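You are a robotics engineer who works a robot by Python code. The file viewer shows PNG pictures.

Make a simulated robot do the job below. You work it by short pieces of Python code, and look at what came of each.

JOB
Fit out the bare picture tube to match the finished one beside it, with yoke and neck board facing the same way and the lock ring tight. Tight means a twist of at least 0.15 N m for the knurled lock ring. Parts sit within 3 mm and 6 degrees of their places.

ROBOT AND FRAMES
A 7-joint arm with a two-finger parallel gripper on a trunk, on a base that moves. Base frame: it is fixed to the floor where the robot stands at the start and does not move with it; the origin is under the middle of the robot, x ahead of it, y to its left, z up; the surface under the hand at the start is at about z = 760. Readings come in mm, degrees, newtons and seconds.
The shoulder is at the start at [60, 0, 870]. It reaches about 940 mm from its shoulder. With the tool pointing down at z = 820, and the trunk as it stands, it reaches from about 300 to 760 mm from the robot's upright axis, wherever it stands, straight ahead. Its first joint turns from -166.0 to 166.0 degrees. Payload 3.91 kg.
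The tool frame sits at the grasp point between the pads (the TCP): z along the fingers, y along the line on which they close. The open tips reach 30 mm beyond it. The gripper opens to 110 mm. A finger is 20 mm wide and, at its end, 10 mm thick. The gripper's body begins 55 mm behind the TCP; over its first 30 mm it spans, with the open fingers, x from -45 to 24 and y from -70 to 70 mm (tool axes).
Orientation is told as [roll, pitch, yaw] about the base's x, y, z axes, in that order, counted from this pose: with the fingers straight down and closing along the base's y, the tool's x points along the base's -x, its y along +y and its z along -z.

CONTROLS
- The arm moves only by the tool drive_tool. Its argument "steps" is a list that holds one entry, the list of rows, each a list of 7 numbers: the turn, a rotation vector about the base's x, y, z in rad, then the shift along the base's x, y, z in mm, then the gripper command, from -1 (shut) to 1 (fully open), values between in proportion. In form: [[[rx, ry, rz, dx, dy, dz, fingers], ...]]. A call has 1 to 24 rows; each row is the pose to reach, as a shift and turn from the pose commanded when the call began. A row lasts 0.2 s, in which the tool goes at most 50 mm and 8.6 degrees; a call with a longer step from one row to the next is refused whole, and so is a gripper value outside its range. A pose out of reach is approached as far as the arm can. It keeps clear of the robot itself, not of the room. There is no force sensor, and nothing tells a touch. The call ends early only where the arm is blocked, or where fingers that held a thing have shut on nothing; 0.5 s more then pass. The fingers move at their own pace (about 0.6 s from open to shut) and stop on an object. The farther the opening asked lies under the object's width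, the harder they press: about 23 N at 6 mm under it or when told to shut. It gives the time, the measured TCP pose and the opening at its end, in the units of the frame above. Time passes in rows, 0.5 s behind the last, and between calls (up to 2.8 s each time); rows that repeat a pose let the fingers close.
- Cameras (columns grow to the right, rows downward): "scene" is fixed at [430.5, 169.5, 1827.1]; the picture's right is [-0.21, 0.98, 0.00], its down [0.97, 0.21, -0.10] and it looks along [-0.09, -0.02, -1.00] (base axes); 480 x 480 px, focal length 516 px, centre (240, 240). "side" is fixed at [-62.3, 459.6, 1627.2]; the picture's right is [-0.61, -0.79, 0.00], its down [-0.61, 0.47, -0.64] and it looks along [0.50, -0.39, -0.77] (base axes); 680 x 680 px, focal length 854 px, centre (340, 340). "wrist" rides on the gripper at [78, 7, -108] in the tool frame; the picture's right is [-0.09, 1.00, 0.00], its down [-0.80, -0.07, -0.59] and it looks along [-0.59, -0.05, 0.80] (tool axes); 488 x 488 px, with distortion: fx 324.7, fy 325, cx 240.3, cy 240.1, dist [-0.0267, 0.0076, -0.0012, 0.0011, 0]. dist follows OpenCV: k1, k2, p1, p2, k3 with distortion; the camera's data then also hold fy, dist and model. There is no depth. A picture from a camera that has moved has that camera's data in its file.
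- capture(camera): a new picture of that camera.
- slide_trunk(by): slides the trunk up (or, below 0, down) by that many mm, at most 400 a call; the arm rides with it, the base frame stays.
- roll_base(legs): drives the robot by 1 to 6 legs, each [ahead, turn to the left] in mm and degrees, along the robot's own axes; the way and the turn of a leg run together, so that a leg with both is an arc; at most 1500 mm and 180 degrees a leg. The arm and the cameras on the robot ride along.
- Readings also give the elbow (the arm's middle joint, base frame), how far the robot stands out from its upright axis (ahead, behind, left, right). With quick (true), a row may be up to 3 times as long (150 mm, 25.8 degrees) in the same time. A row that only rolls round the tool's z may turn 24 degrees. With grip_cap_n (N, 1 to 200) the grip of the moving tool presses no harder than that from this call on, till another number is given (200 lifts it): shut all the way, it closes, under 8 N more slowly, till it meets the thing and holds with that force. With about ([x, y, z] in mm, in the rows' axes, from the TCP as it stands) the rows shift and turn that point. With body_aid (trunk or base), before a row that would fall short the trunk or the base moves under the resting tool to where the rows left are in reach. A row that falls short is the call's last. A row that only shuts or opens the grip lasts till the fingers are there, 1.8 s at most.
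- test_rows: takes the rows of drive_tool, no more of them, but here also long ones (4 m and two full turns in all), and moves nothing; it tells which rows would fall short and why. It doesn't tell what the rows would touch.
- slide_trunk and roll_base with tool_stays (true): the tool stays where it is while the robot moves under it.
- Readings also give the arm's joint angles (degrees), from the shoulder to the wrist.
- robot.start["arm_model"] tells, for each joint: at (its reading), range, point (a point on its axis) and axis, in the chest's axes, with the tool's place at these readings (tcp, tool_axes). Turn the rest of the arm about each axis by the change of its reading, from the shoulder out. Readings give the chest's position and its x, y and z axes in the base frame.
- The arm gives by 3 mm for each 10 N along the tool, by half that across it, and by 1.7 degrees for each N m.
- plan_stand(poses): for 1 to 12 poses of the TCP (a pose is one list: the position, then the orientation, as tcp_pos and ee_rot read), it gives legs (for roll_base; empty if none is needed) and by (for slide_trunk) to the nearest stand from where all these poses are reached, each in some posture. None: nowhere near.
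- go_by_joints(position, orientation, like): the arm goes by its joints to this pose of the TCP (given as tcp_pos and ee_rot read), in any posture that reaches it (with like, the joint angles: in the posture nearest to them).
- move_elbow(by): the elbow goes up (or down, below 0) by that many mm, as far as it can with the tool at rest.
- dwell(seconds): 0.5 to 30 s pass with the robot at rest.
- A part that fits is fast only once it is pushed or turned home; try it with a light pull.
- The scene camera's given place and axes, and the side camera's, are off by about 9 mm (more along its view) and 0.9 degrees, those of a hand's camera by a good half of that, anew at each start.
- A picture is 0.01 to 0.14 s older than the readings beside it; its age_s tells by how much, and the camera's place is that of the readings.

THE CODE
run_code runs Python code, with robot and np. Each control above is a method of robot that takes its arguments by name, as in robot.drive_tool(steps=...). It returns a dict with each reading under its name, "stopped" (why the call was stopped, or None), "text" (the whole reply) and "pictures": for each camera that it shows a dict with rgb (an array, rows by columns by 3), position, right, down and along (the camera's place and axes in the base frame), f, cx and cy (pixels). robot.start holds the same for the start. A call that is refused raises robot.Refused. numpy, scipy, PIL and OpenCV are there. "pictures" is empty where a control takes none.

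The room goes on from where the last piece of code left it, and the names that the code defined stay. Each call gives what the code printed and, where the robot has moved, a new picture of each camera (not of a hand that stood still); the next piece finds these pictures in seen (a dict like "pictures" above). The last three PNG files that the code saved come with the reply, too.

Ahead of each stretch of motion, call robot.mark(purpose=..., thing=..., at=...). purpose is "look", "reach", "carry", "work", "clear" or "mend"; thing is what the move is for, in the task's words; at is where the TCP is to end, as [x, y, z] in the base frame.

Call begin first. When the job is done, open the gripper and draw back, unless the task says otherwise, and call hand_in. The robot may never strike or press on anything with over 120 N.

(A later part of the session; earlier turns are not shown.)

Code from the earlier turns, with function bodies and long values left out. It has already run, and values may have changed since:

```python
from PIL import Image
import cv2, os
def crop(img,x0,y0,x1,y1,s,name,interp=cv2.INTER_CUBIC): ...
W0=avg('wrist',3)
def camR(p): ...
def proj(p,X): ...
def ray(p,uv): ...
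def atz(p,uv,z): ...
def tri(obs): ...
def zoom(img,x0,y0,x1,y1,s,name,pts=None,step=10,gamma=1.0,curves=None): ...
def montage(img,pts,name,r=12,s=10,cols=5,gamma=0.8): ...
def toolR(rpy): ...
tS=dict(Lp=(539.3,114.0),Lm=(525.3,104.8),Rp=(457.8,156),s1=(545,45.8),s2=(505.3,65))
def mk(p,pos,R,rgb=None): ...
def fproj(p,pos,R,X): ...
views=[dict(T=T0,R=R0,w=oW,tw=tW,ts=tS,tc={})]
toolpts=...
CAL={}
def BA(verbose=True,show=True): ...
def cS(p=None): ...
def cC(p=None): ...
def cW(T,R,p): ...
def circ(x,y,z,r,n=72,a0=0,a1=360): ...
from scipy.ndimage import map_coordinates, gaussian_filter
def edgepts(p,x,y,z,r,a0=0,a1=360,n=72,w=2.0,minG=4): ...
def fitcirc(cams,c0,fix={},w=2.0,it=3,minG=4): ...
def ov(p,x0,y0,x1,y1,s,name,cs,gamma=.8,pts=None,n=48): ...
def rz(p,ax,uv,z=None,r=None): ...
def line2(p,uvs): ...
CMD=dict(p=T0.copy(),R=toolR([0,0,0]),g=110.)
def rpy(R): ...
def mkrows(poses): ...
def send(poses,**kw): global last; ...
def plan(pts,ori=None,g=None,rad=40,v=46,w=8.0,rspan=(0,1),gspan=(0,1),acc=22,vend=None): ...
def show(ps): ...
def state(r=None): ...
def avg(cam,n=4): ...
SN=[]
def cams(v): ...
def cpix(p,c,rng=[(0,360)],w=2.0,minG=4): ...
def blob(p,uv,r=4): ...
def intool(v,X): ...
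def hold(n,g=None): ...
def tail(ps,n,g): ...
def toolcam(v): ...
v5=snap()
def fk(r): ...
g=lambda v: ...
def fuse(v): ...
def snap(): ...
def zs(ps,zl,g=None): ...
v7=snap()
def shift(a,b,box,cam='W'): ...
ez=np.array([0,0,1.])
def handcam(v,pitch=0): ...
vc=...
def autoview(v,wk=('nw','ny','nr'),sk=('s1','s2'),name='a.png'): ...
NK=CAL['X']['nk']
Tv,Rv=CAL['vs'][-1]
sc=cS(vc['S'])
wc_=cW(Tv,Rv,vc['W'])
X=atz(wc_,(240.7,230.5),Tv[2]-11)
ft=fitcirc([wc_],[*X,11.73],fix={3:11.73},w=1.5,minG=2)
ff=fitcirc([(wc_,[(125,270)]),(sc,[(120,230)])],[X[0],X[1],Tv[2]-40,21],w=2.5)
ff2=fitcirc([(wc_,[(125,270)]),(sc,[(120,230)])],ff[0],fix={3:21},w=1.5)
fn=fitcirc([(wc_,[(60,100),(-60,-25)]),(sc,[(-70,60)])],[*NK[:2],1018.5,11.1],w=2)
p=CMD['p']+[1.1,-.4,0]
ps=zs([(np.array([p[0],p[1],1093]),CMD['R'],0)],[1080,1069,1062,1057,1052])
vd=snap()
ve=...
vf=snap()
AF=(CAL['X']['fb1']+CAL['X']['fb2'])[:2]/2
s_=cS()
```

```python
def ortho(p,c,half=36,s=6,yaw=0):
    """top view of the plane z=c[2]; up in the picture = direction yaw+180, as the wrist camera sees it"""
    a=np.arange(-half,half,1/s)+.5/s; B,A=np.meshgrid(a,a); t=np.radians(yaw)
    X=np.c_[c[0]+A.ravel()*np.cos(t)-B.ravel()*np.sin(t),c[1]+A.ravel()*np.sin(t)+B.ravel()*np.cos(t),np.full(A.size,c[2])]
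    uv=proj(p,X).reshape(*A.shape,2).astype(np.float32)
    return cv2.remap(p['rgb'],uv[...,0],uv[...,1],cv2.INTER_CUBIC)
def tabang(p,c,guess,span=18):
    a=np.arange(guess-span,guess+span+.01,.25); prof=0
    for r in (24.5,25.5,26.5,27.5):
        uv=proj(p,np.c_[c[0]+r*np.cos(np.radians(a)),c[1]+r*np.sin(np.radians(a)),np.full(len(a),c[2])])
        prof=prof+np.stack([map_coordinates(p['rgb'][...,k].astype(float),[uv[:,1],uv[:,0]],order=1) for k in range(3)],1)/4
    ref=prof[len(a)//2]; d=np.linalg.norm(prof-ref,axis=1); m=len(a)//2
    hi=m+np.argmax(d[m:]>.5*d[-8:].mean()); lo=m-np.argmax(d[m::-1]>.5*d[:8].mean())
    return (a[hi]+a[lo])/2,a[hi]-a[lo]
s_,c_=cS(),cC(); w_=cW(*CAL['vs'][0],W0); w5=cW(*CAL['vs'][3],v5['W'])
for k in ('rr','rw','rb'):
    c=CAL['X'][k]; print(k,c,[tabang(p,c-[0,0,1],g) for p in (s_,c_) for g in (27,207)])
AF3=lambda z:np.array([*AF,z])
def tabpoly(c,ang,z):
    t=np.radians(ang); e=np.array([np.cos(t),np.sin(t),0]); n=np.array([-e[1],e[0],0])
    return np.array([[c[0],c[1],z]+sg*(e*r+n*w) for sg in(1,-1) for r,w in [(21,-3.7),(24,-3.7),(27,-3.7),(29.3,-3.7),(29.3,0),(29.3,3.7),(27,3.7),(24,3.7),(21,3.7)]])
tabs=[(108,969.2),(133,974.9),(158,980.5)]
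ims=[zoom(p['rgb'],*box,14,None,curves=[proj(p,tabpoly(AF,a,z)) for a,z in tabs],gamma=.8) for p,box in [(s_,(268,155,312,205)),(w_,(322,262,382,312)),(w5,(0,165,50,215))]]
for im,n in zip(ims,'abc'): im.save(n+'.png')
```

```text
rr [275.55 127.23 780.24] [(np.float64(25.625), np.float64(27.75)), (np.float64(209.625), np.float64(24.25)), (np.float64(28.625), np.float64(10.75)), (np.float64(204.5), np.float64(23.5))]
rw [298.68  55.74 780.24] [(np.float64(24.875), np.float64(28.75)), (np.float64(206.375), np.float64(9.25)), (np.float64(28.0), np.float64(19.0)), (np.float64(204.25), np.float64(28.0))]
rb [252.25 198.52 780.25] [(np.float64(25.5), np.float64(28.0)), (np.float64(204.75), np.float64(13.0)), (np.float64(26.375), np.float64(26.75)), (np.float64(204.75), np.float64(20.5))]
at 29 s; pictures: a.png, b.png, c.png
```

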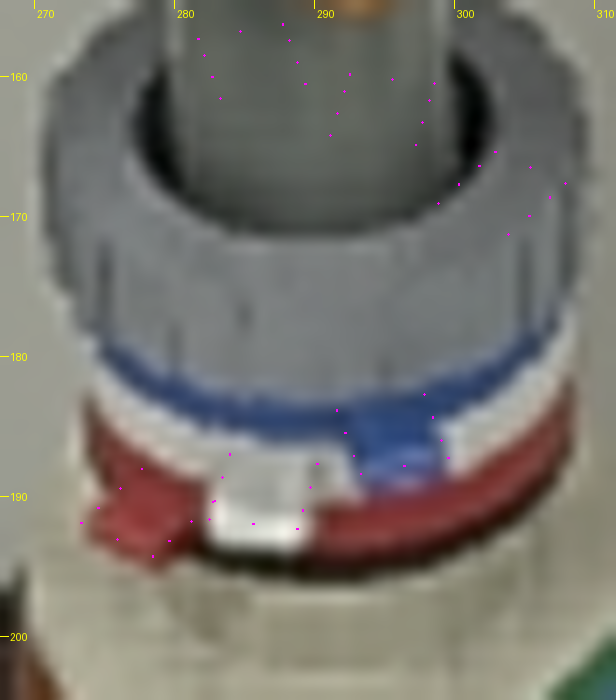

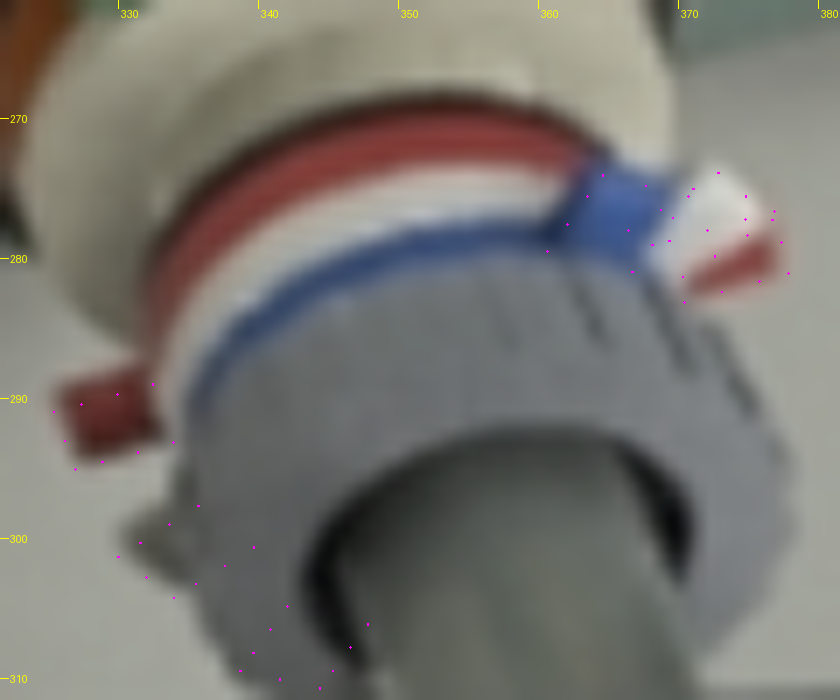

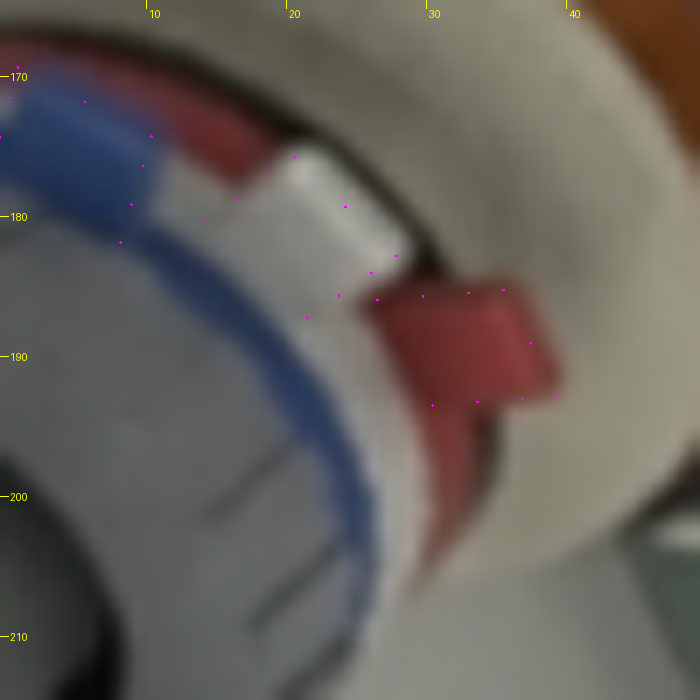

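```python
def letgo(thing,g,up=20,back=48,zrelax=None):
    p0=CMD['p'].copy(); bk=CMD['R'][:,0].copy(); bk[2]=0; bk/=np.linalg.norm(bk)
    end=p0+back*bk+(up+10)*ez
    robot.mark(purpose='clear',thing=thing,at=end.tolist())
    return send(hold(1,g)+[(p,R,g) for p,R,_ in plan([p0+up*ez,end],rad=18,acc=16,vend=30)])
letgo('ring sleeve',58)
c=CAL['X']['rr']
robot.mark(purpose='reach',thing='red ring',at=[c[0],c[1],805.5])
ps=plan([[c[0],c[1],920],[c[0],c[1],832]],26,58,rad=70,rspan=(0,.85),vend=16)
print(robot.test_rows(steps=[mkrows(ps)])['text'])
r=send(ps); print(r['chest position']); vg=snap()
zoom(vg['W']['rgb'],160,90,320,250,7,'a.png',gamma=.7)
```

```text
t 31.1 stop None tcp [464.8, 261.7, 1032.0] rot [0.2, -15.2, 17.3] gap 58.0 err [-0.49 -0.34 -1.  ] [ 0.2 -0.2 -0.2] q [-25.1, 6.4, 10.7, 92.0, -6.2, 67.4, 19.9]
every row is in reach
t 33.5 stop None tcp [276.0, 128.3, 831.3] rot [0.2, 0.1, 26.0] gap 58.0 err [ 0.45  1.07 -0.7 ] [0.2 0.1 0. ] q [-22.7, -10.0, 7.1, 143.5, 1.9, 46.5, 2.4]
[-0.1, -0.3, 870.3]
fused-cmd [ 0.67  1.   -0.33] fk-cmd [0.54 0.42 0.35]
at 34 s; pictures: scene, wrist, side, a.png
```

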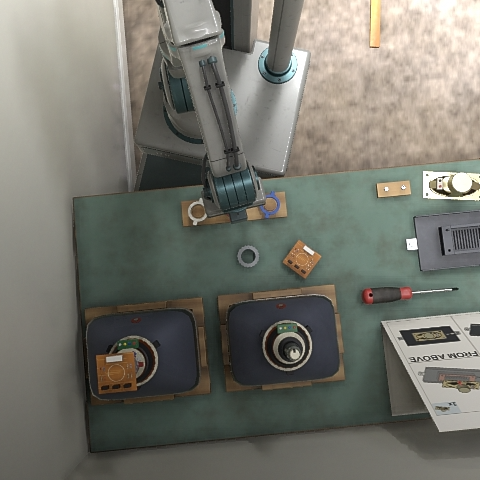

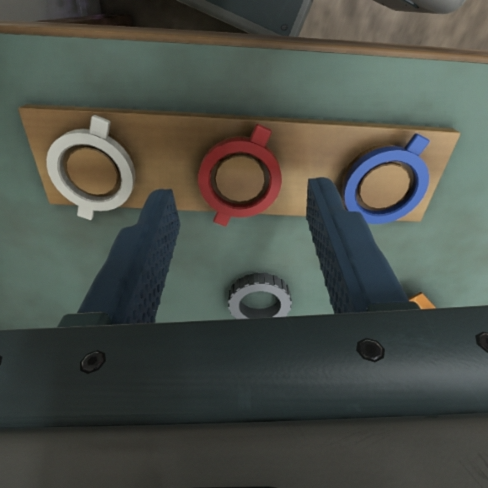

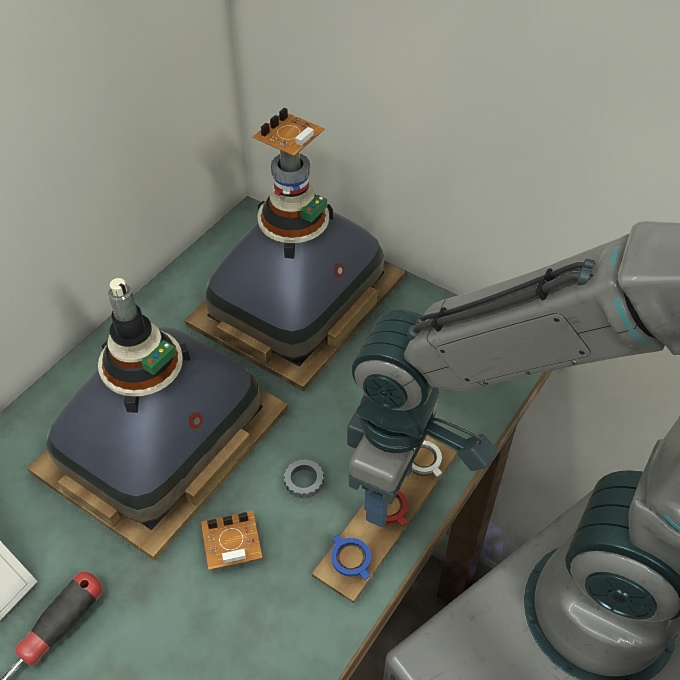

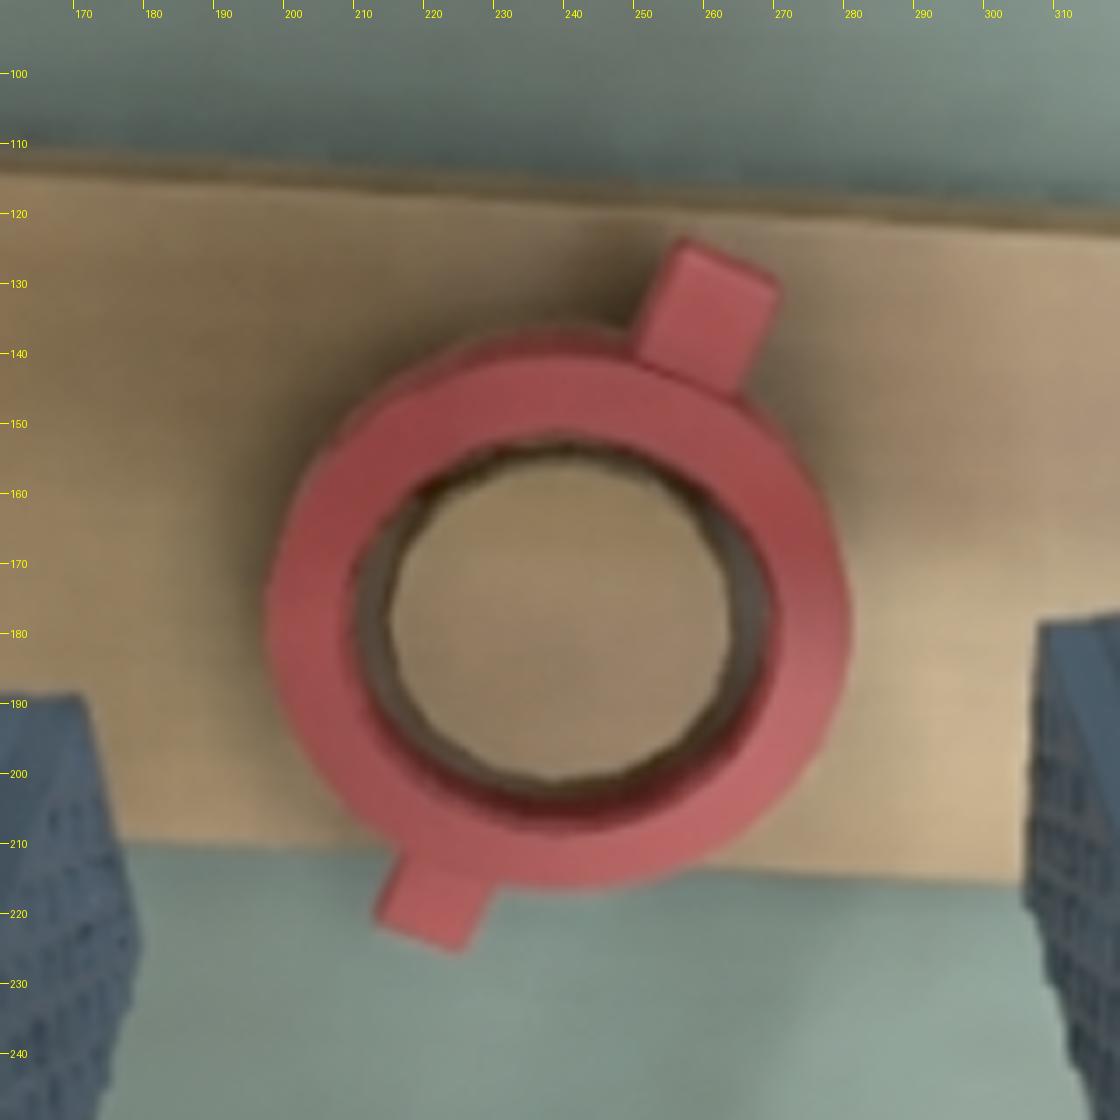

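```python
sg,cg,wg=cams(vg)
for k in ('rr','rw','rb'):
    rng={'rr':[(20,100),(260,340)],'rw':[(215,340),(20,40)],'rb':[(20,150)]}[k]
    f1=fitcirc([(wg,rng)],[*CAL['X'][k],21],fix={2:CAL['X'][k][2]},w=3)
    a,f=cpix(wg,[*f1[0][:3],15.1],w=1.2); print(k,f1,f)
    vg['w'][k]=a
a,f=cpix(wg,[*CAL['X']['lk'],14.9],w=3); print(f); vg['w']['lk']=a
vg['w'].update(st1=(50,204),st2=(17.5,107.5),st3=(460.5,131.7),st4=(420.5,220.7),bc2=(422,292.5))
montage(vg['W']['rgb'],{k:v for k,v in vg['w'].items() if k[0] in 'sb'},'a.png',r=10,s=10)
Image.fromarray(np.hstack([ortho(wg,CAL['X'][k],s=6) for k in ('rw','rr','rb')])).save('b.png')
zoom(vg['W']['rgb'],215,262,305,330,12,'c.png')
```

```text
rr (array([276.24, 127.75, 780.24,  21.01]), 0.11, [39]) (array([275.85, 127.93, 780.24,  15.31]), 0.29, [57])
rw (array([299.59,  56.62, 780.24,  21.12]), 0.07, [35]) (array([299.09,  56.77, 780.24,  15.12]), 0.11, [82])
rb (array([253.01, 198.93, 780.25,  21.08]), 0.03, [32]) (array([252.79, 198.5 , 780.25,  15.14]), 0.18, [51])
(array([367.8 , 178.57, 769.12,  15.08]), 0.13, [87])
at 34 s; pictures: a.png, b.png, c.png
```

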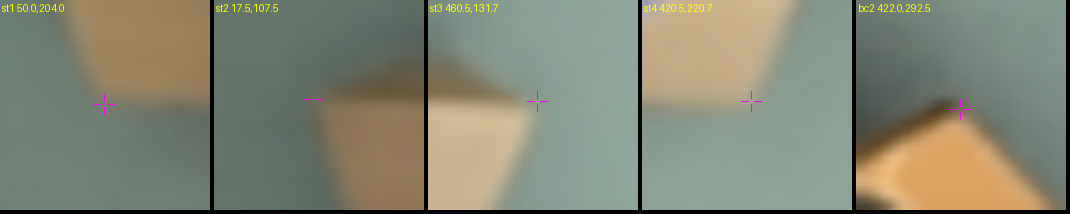

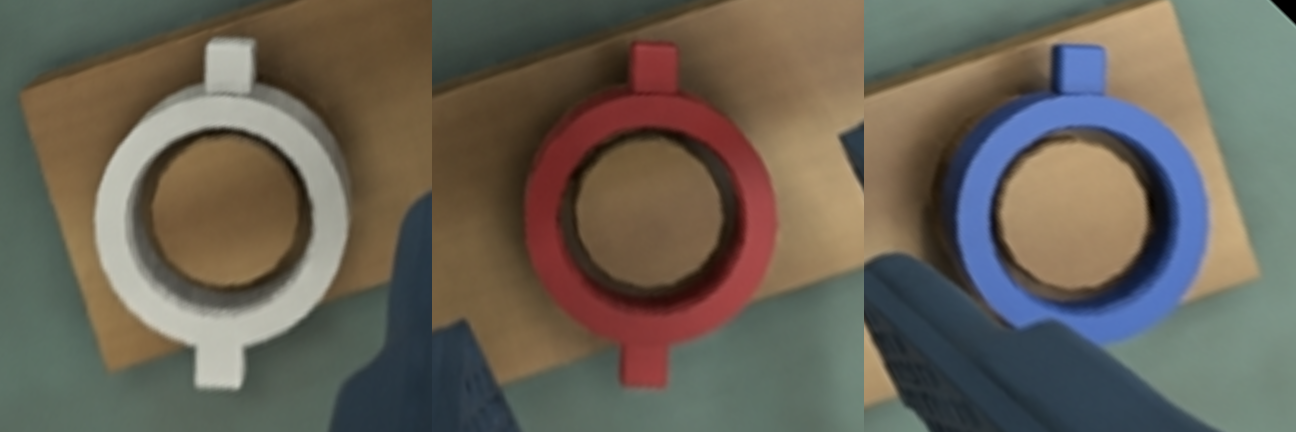

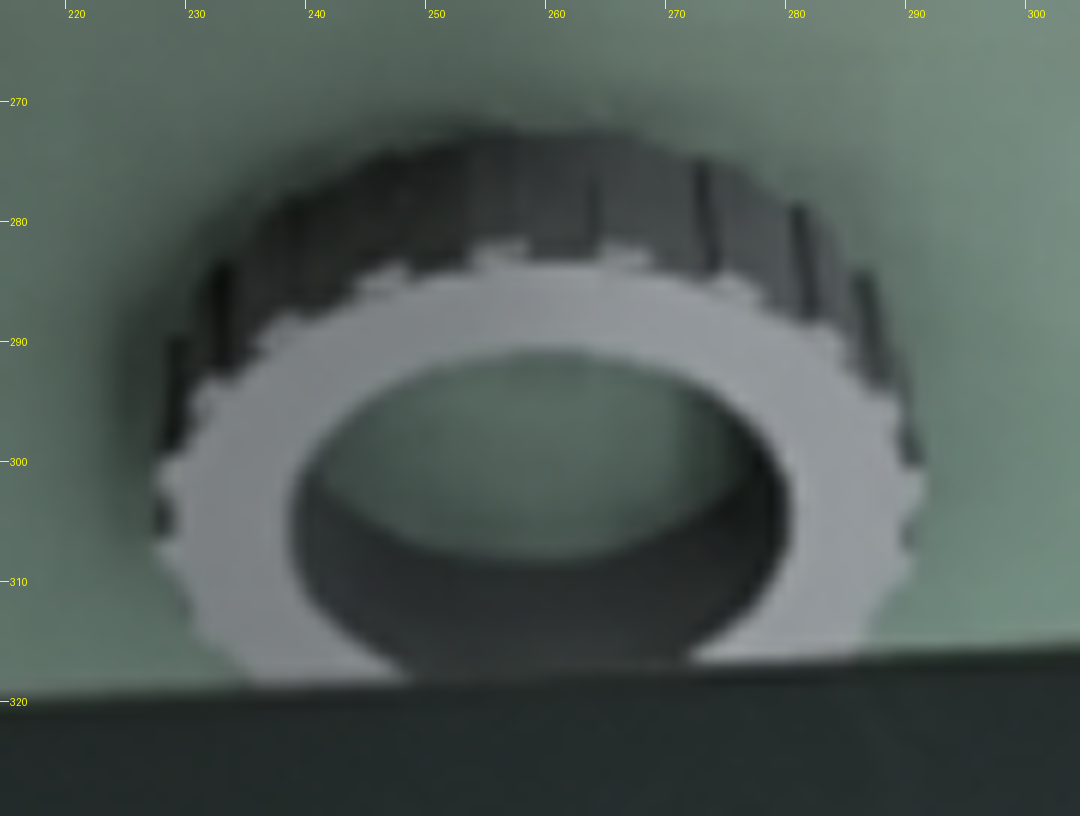

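```python
for k,rng in {'rr':[(15,125),(285,342)],'rw':[(215,340),(15,60)],'rb':[(30,160)]}.items():
    f1=fitcirc([(wg,rng)],[*CAL['X'][k],21],fix={2:CAL['X'][k][2],3:21.02},w=3); vg['w'][k]=tuple(proj(wg,f1[0][:3])[0])
vg['w'].update(st1=(49.3,203),st2=(17.3,107.4),st3=(460.5,131.9),st4=(420.6,221.5),bc2=(421.7,292.6))
views.append(vg); BA(show=False)
Tv,Rv=CAL['vs'][-1]; wg=cW(Tv,Rv,vg['W']); print('hand err',Tv-CMD['p'])
for k in ('rr','rw','rb','lk','nk','st1','bc2'): print(k,CAL['X'][k])
c=CAL['X']['rr']
print('bottom edge outside',rz(wg,c[:2],(238,136),r=21),'top',rz(wg,c[:2],(238,140.3),r=21))
cw_=CAL['X']['rw']
ov(wg,35,105,145,225,9,'a.png',[[*cw_,21],[*cw_,15.1],[*(cw_-[0,0,5.5]),21],[*(cw_-[0,0,5.5]),15.1]],n=36)
```

```text
cams
[[  2.43  -0.79   6.59   0.11  -0.05  -0.08]
 [  1.79   0.75 -14.41  -0.4    0.17  -0.22]
 [  1.3   -4.54   9.91  -0.42  -0.12  -0.39]]
sd
[[1.48 1.2  0.91 0.07 0.09 0.06]
 [1.76 1.8  1.19 0.1  0.1  0.09]
 [0.35 0.31 0.42 0.09 0.1  0.08]]
views
[[-0.34  0.08 -0.04 -0.02  0.05 -0.02]
 [-0.07  0.22 -0.01 -0.01  0.02 -0.02]
 [-0.34  0.   -0.14 -0.01  0.02  0.05]
 [ 0.44  0.15  0.34 -0.02 -0.06  0.06]
 [-0.03 -0.75 -0.04 -0.06 -0.02  0.04]
 [ 0.67  0.44 -0.    0.02 -0.03  0.01]
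 [ 0.13  0.08  0.09  0.08 -0.03  0.  ]
 [-0.34 -0.4  -0.19  0.02  0.01 -0.1 ]]
rms 2.937281994847708 big [('S', 'st4', array([-0.7, -0.9])), ('S', 'bc2', array([ 0.4, 43.8])), ('C', 'bc2', array([ 18. , -17.2])), ('W3', 'f_nl', array([-1.1,  0.5])), ('W7', 'bc2', array([-1.2, 11.2]))]
{'Lp': array([ 10.  , -55.22,  30.04]), 'Lm': array([ -9.62, -55.3 ,  30.15]), 'Rp': array([ 9.89, 55.53, 30.  ]), 'Rm': array([-9.73, 55.5 , 30.  ]), 's1': array([ 23.2 , -24.87, -63.22]), 's2': array([ 23.37,  25.18, -63.31]), 'Lp1': array([  9.86, -29.26,  29.97]), 'Rp1': array([ 9.85, 29.59, 29.94]), 'hw': array([ 33.48, -12.05,  31.64]), 'hy': array([33.58, -3.99, 31.4 ]), 'hr': array([33.63, 11.91, 31.67]), 'hh': array([-0.43,  0.1 , 20.  ]), 's3': array([ 23.09,  46.09, -63.45])}
hand err [ 0.33  0.6  -0.52]
rr [275.8  127.36 780.27]
rw [298.92  56.09 780.28]
rb [252.78 198.62 780.27]
lk [367.01 177.6  769.54]
nk [ 515.54  278.88 1030.78]
st1 [335.03  31.3  766.13]
bc2 [319.78 278.8  775.26]
bottom edge outside [  21.   -156.98  774.15] top [  21.   -157.13  780.04]
at 34 s; pictures: a.png
```

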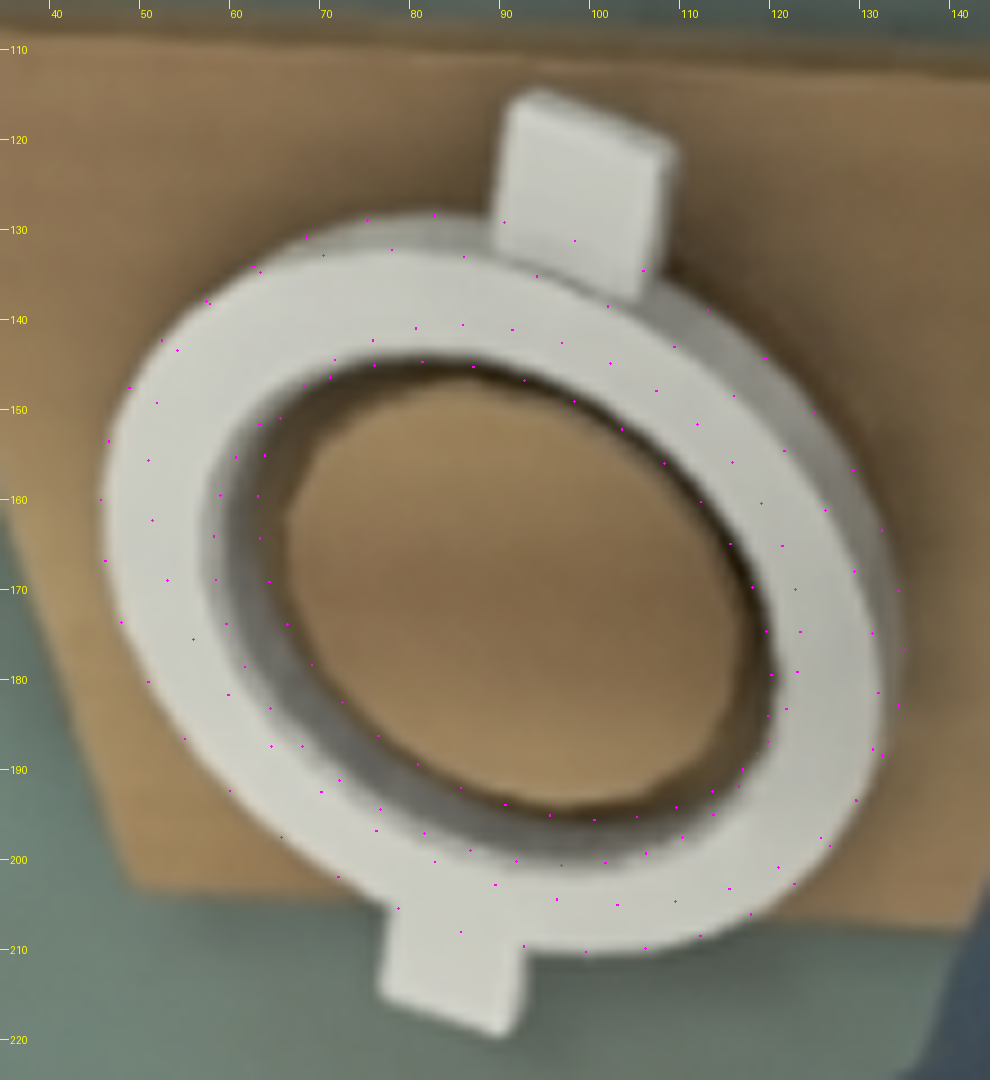

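```python
vg['w']['bc3']=vg['w'].pop('bc2'); BA(verbose=False)
Tv,Rv=CAL['vs'][-1]; e=Tv-CMD['p']; print(e,[ (k,CAL['X'][k]) for k in ('rr','nk','bc3')])
c=CAL['X']['rr']
r=send(plan([c+[0,0,25]-e],g=52,acc=14,vend=9)); vh=snap()
def ringinhand(v,x0=(0,0,-25),w=3):
    h=handcam(v); rng=[(-12,50),(-60,-44)]
    f=fitcirc([(h,rng)],[*x0,21],fix={2:x0[2],3:21.02},w=w)
    f1=fitcirc([h],[*f[0][:3],15.1],fix={2:x0[2]},w=2)
    return f,f1
print(ringinhand(vh)); h=handcam(vh); print(fitcirc([(h,[(-12,95),(-100,-44)])],[0,0,-25,21],fix={3:21.02},w=3))
r=send(hold(1,0),grip_cap_n=16); vi=snap()
print(ringinhand(vi))
zoom(vi['W']['rgb'],160,130,320,280,7,'a.png',gamma=.7)
```

```text
[ 0.19  0.62 -0.47] [('rr', array([275.77, 127.38, 780.18])), ('nk', array([ 515.57,  278.83, 1030.75])), ('bc3', array([310.65, 273.  , 774.67]))]
t 34.6 stop None tcp [275.5, 126.6, 804.4] rot [0.2, 0.2, 26.0] gap 52.0 err [-0.07 -0.16 -1.25] [0.2 0.2 0. ] q [-22.6, -6.5, 7.3, 145.9, 1.5, 40.7, 2.8]
fused-cmd [-0.19 -0.12 -0.84] fk-cmd [ 0.47 -0.2   0.24]
((array([  0.25,   0.32, -25.  ,  21.02]), 0.12, [19]), (array([  0.3 ,   0.93, -25.  ,  15.36]), 0.33, [83]))
(array([  0.84,   0.3 , -25.73,  21.02]), 0.11, [40])
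t 35.3 stop None tcp [275.3, 126.8, 804.6] rot [0.2, 0.2, 26.0] gap 40.5 err [-0.27  0.04 -1.05] [0.2 0.2 0. ] q [-22.6, -6.6, 7.3, 145.9, 1.5, 40.8, 2.8]
fused-cmd [-0.39  0.08 -0.59] fk-cmd [ 0.16 -0.32  0.67]
((array([  0.26,   0.04, -25.  ,  21.02]), 0.12, [19]), (array([  0.27,   0.64, -25.  ,  15.37]), 0.44, [75]))
at 35 s; pictures: scene, wrist, side, a.png
```

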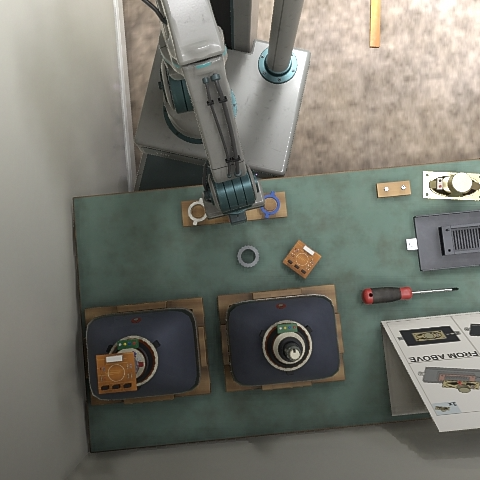

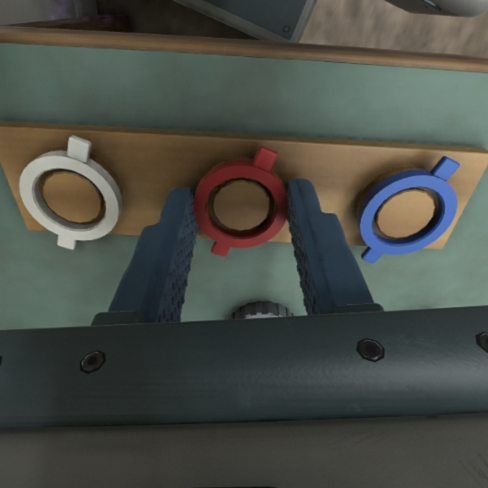

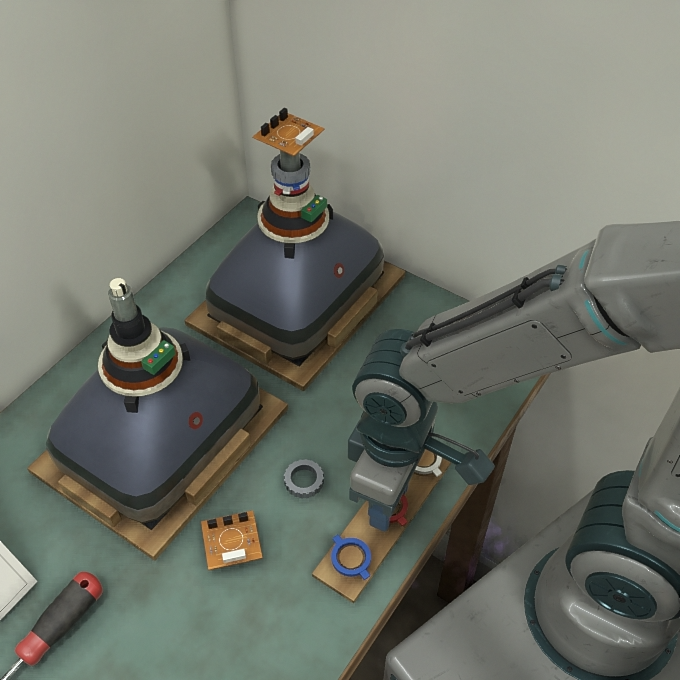

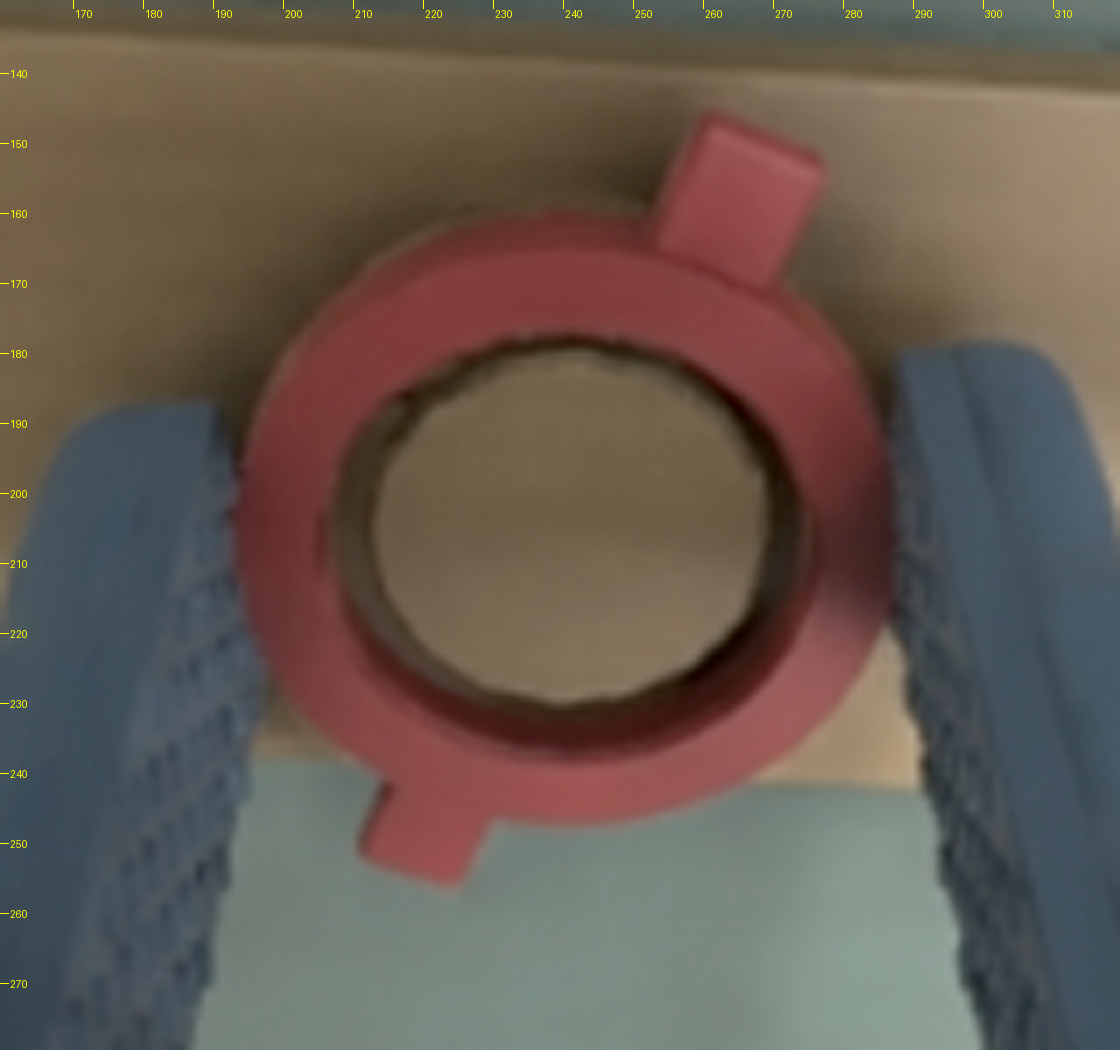

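```python
NK=CAL['X']['nk']
def overneck(yaw,off,zl,ztop=1078,lift=100):
    t=np.radians(yaw); tgt=np.array([NK[0]-off*np.cos(t),NK[1]-off*np.sin(t),ztop]); p0=CMD['p']
    d=tgt-p0; d[2]=0; d/=np.linalg.norm(d)
    ps=plan([p0+lift*ez,tgt-55*d+14*ez,tgt],yaw,rad=[70,70],rspan=(.2,.97),acc=14,vend=14)
    return zs(ps,zl),tgt
ps,tgt=overneck(-44,0.5,[1070,1057,1043,1033,1028])
robot.mark(purpose='carry',thing='red ring',at=[tgt[0],tgt[1],995.5])
show(ps)
r=send(ps); vj=snap()
zoom(vj['W']['rgb'],150,110,330,290,6,'a.png',gamma=.6); zoom(vj['S']['rgb'],80,260,190,400,8,'b.png',gamma=.7)
```

```text
[275.57 126.76 813.64] [ 0.  0. 26.] 0.0
[275.57 126.76 834.95] [ 0.  0. 26.] 0.0
[278.51 128.63 869.33] [ 0.   0.  23.2] 0.0
[291.88 137.13 909.91] [ 0.    0.   16.21] 0.0
[315.27 152.01 943.56] [0.   0.   9.22] 0.0
[343.75 170.12 971.4 ] [-0.    0.    2.22] 0.0
[372.39 188.34 999.02] [ 0.    0.   -4.77] 0.0
[ 401.03  206.56 1026.64] [  0.     0.   -11.76] 0.0
[ 429.82  224.87 1054.04] [  0.     0.   -18.76] 0.0
[ 462.14  245.42 1074.89] [  0.     0.   -25.75] 0.0
[ 490.72  263.6  1081.33] [  0.     0.   -32.74] 0.0
[ 508.62  274.98 1079.66] [  0.     0.   -39.73] 0.0
[ 515.21  279.18 1078.  ] [  0.   0. -44.] 0.0
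[ 515.21  279.18 1070.  ] [  0.   0. -44.] 0.0
[ 515.21  279.18 1057.  ] [  0.   0. -44.] 0.0
[ 515.21  279.18 1043.  ] [  0.   0. -44.] 0.0
[ 515.21  279.18 1033.  ] [  0.   0. -44.] 0.0
[ 515.21  279.18 1028.  ] [  0.   0. -44.] 0.0
t 39.3 stop None tcp [515.4, 279.6, 1028.5] rot [-0.1, -0.2, -43.7] gap 40.5 err [0.19 0.42 0.5 ] [-0.1 -0.2  0.3] q [-25.1, 23.1, 10.1, 68.8, -4.2, 88.3, 78.2]
fused-cmd [-0.51  0.55 -0.41] fk-cmd [-0.67  0.32  0.44]
at 39 s; pictures: scene, wrist, side, a.png, b.png
```

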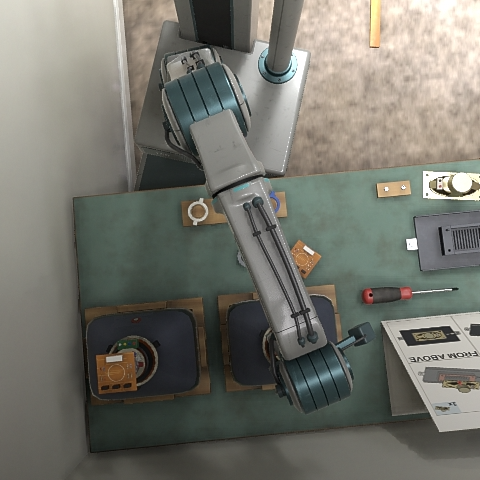

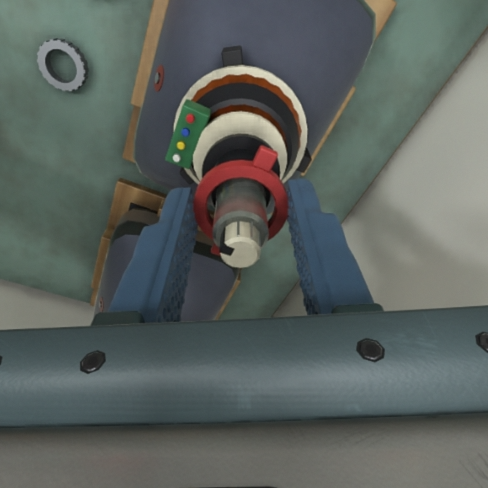

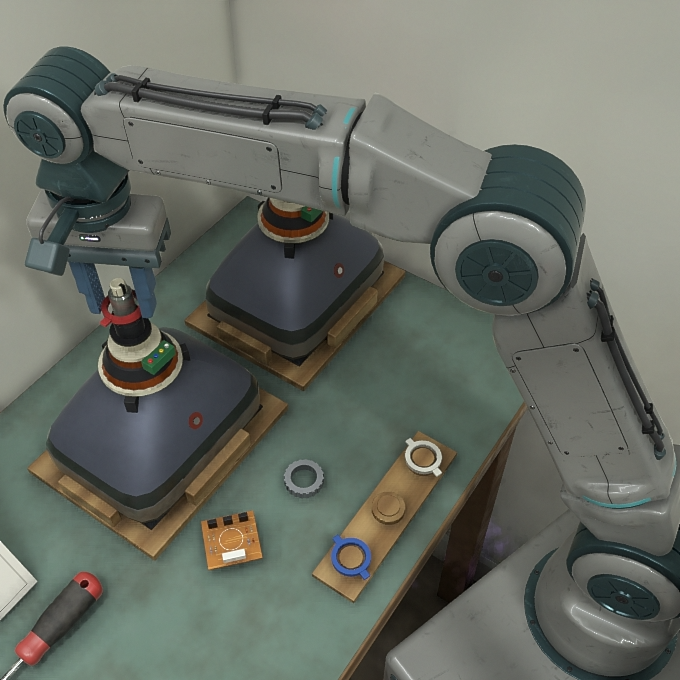

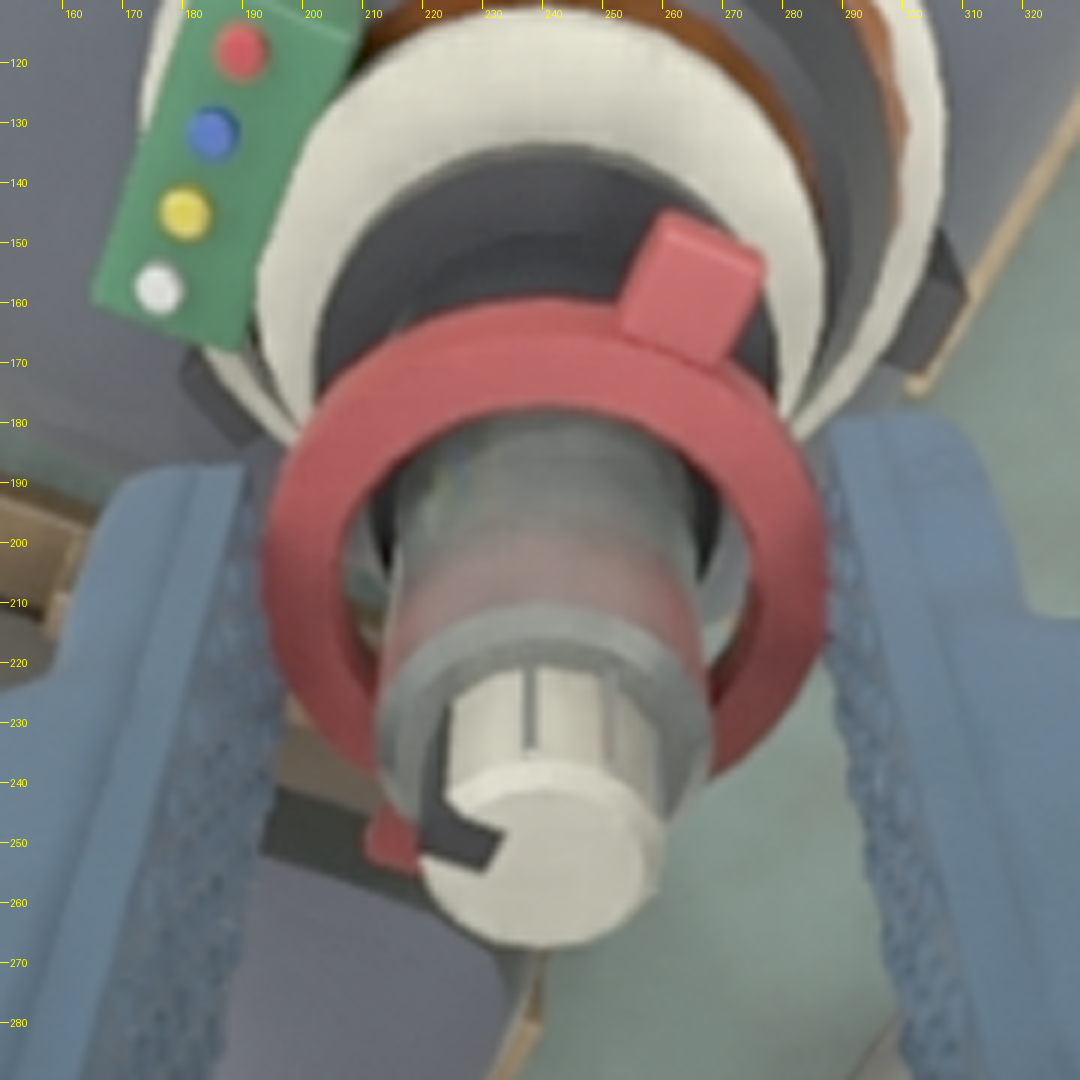

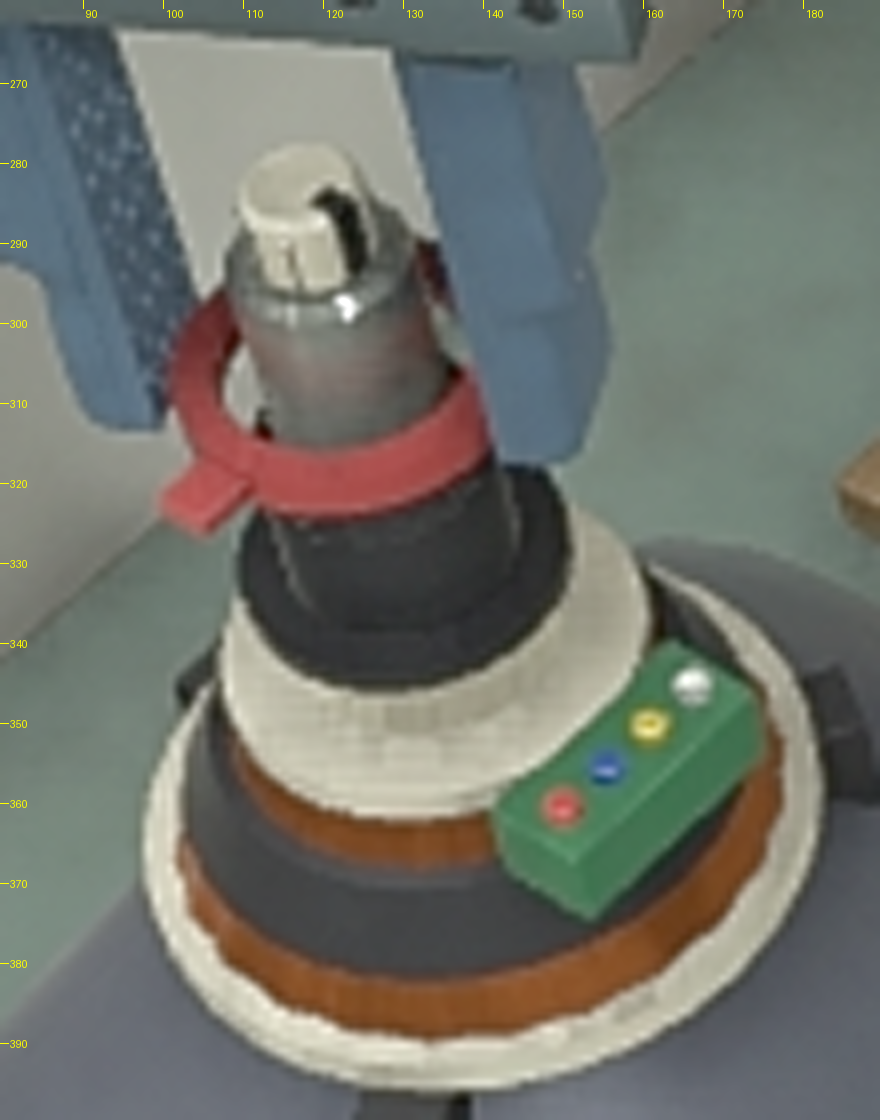

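```python
def neckpix(v):
    w=cams(v)[2]
    f=fitcirc([(w,[(rpy(v['R'])[2]-60,rpy(v['R'])[2]+60)])],[*NK,7.0],fix={2:NK[2],3:7.0},w=4)
    return f
sj,cj,wj=cams(vj)
print(neckpix(vj))
X=atz(wj,(239.8,254.5),NK[2]); f=fitcirc([(wj,[(-110,170)])],[*X,6.8],fix={2:NK[2]},w=1.3); print(f)
autoview(vj,sk=('s1',),name='c.png'); vj['w']['lk']=cpix(wj,[*CAL['X']['lk'],15],w=3)[0]
vj['w']['nk']=tuple(proj(wj,f[0][:3]-[0,0,.4])[0])
views.append(vj); BA(show=False); NK=CAL['X']['nk']
Tv,Rv=CAL['vs'][-1]; wj=cW(Tv,Rv,vj['W']); sj=cS(vj['S']); print('neck',NK,'hand',Tv,Tv-CMD['p'])
fr=fitcirc([(wj,[(50,220)]),(sj,[(60,200)])],[*Tv[:2],Tv[2]-25.2,15.2],w=2); print('ring',fr)
print('flange',fitcirc([(wj,[(125,220)]),(sj,[(60,260)])],[*NK[:2],962,20.9],w=2))
ov(wj,170,120,310,280,7,'a.png',[fr[0],[*NK,6.8],[*NK[:2],990,14.3],[*NK[:2],964.5,14.4],[*NK[:2],961.5,20.9]],gamma=.55,n=36)
```

```text
(array([ 515.94,  278.16, 1030.75,    7.  ]), 0.14, [30])
(array([ 516.47,  277.69, 1030.75,    6.42]), 0.22, [69])
cams
[[  2.7   -0.86   6.64   0.11  -0.06  -0.07]
 [  1.76   0.77 -13.95  -0.4    0.17  -0.21]
 [  1.08  -4.59   9.79  -0.45  -0.05  -0.41]]
sd
[[1.38 1.17 0.87 0.07 0.08 0.06]
 [1.69 1.73 1.15 0.1  0.09 0.08]
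 [0.31 0.3  0.41 0.09 0.09 0.07]]
views
[[-0.4  -0.03 -0.05 -0.03  0.06 -0.06]
 [-0.06  0.29 -0.02  0.    0.02 -0.04]
 [-0.29  0.11 -0.1  -0.    0.02  0.03]
 [ 0.53 -0.    0.35 -0.04 -0.05  0.  ]
 [-0.02 -0.81  0.01 -0.06 -0.02  0.03]
 [ 0.69  0.43  0.01  0.02 -0.03  0.01]
 [ 0.14  0.    0.11  0.07 -0.03  0.  ]
 [-0.47 -0.37 -0.08 -0.    0.02 -0.02]
 [ 0.01  0.18 -0.22  0.   -0.05  0.07]]
rms 0.20266027985676954 big [('W3', 'f_nl', array([-1. ,  0.4])), ('tS8', 's1', array([0. , 1.2]))]
{'Lp': array([  9.99, -55.26,  30.03]), 'Lm': array([ -9.64, -55.33,  30.14]), 'Rp': array([ 9.94, 55.53, 29.98]), 'Rm': array([-9.7 , 55.53, 30.01]), 's1': array([ 22.58, -25.43, -62.84]), 's2': array([ 23.41,  25.09, -63.34]), 'Lp1': array([  9.87, -29.31,  29.96]), 'Rp1': array([ 9.88, 29.58, 29.96]), 'hw': array([ 33.5 , -12.12,  31.66]), 'hy': array([33.62, -4.06, 31.42]), 'hr': array([33.68, 11.85, 31.67]), 'hh': array([-0.43,  0.05, 20.02]), 's3': array([ 23.07,  45.94, -63.38])}
neck [ 515.67  278.61 1031.24] hand [ 514.71  279.91 1027.38] [-0.5   0.73 -0.62]
ring (array([ 514.5 ,  280.07, 1002.87,   15.31]), 0.26, [41, 32])
flange (array([515.28, 278.93, 961.94,  20.66]), 0.18, [23, 50])
at 39 s; pictures: t2.png, c.png, a.png
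```

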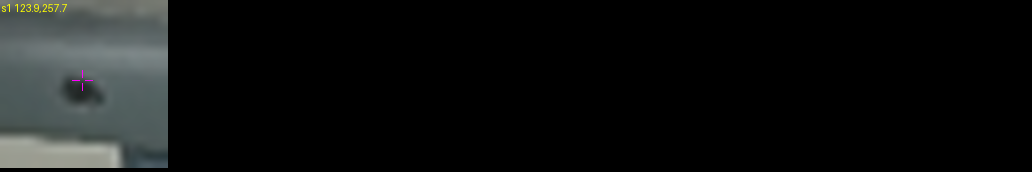

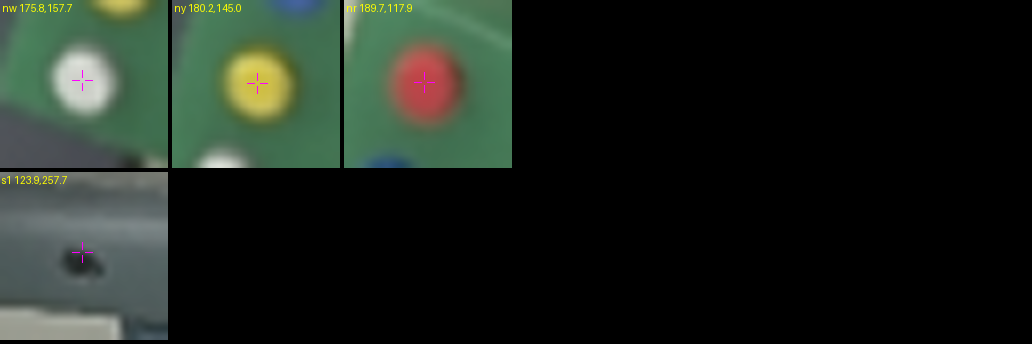

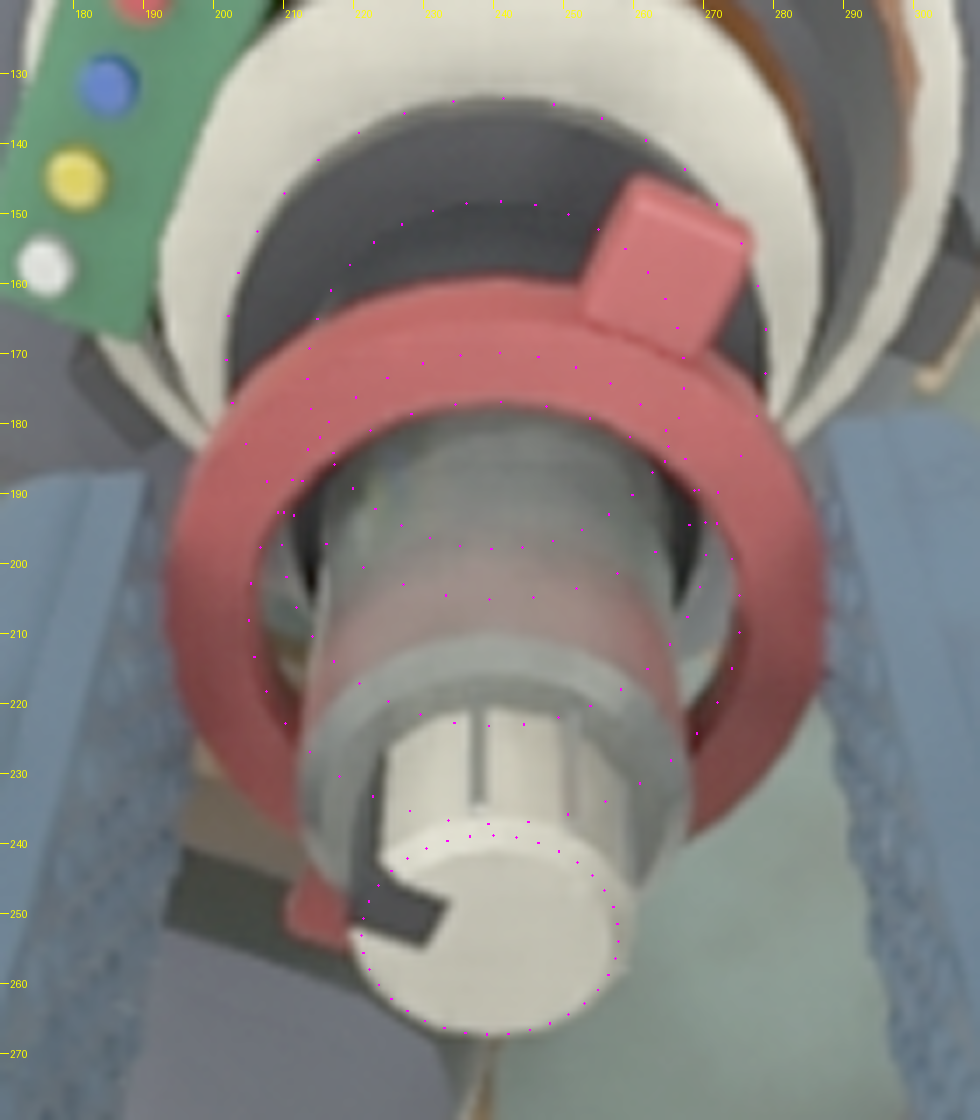

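```python
vj['ts']['s1']=(123.7,258.9)
def tabpos(v,col):
    im=v['W']['rgb'].astype(float)[135:165,245:290]; R,G,B=im.transpose(2,0,1)
    m={'r':(R>1.5*G)&(R>1.5*B)&(B>.8*G),'b':(B>1.4*R)&(B>1.2*G)}[col]; yy,xx=np.nonzero(m); return xx.mean()+245,yy.mean()+135,m.sum()
p=CMD['p']+[.6,-.9,0]
r=send(zs([(np.array([p[0],p[1],1025]),CMD['R'],0)],[1022,1019,1016])); vk=snap()
sh=shift(vj,vk,(250,142,280,175)); print(sh,tabpos(vj,'r'),tabpos(vk,'r'))
if vk['T'][2]-CMD['p'][2]<1.5 and np.abs(sh[0]).max()<2:
    r=send(zs([],[1009,1002,997,995])); vl=snap(); print(tabpos(vl,'r'))
zoom(SN[-1]['W']['rgb'],150,110,330,290,6,'a.png',gamma=.6); zoom(SN[-1]['S']['rgb'],80,260,190,400,8,'b.png',gamma=.7)
```

```text
t 40.5 stop None tcp [514.8, 279.5, 1016.1] rot [-0.1, -0.2, -43.7] gap 40.5 err [-1.01  1.22  0.1 ] [-0.1 -0.2  0.3] q [-24.9, 23.0, 10.0, 71.0, -4.2, 86.3, 78.1]
fused-cmd [-1.36  0.75 -0.36] fk-cmd [-0.55 -0.16 -0.14]
(array([-0.57,  1.27], dtype=float32), 0.917) (np.float64(262.7054945054945), np.float64(156.23956043956045), np.int64(455)) (np.float64(262.5659090909091), np.float64(156.60681818181817), np.int64(440))
t 41.5 stop None tcp [515.1, 278.6, 996.0] rot [0.0, -0.2, -43.7] gap 40.5 err [-0.71  0.32  1.  ] [ 0.  -0.2  0.3] q [-24.8, 22.9, 9.9, 74.2, -4.2, 83.1, 78.1]
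fused-cmd [-0.6   0.57  1.79] fk-cmd [-0.47 -0.44  2.14]
(np.float64(262.71683673469386), np.float64(156.97704081632654), np.int64(392))
at 42 s; pictures: scene, wrist, side, a.png, b.png
```

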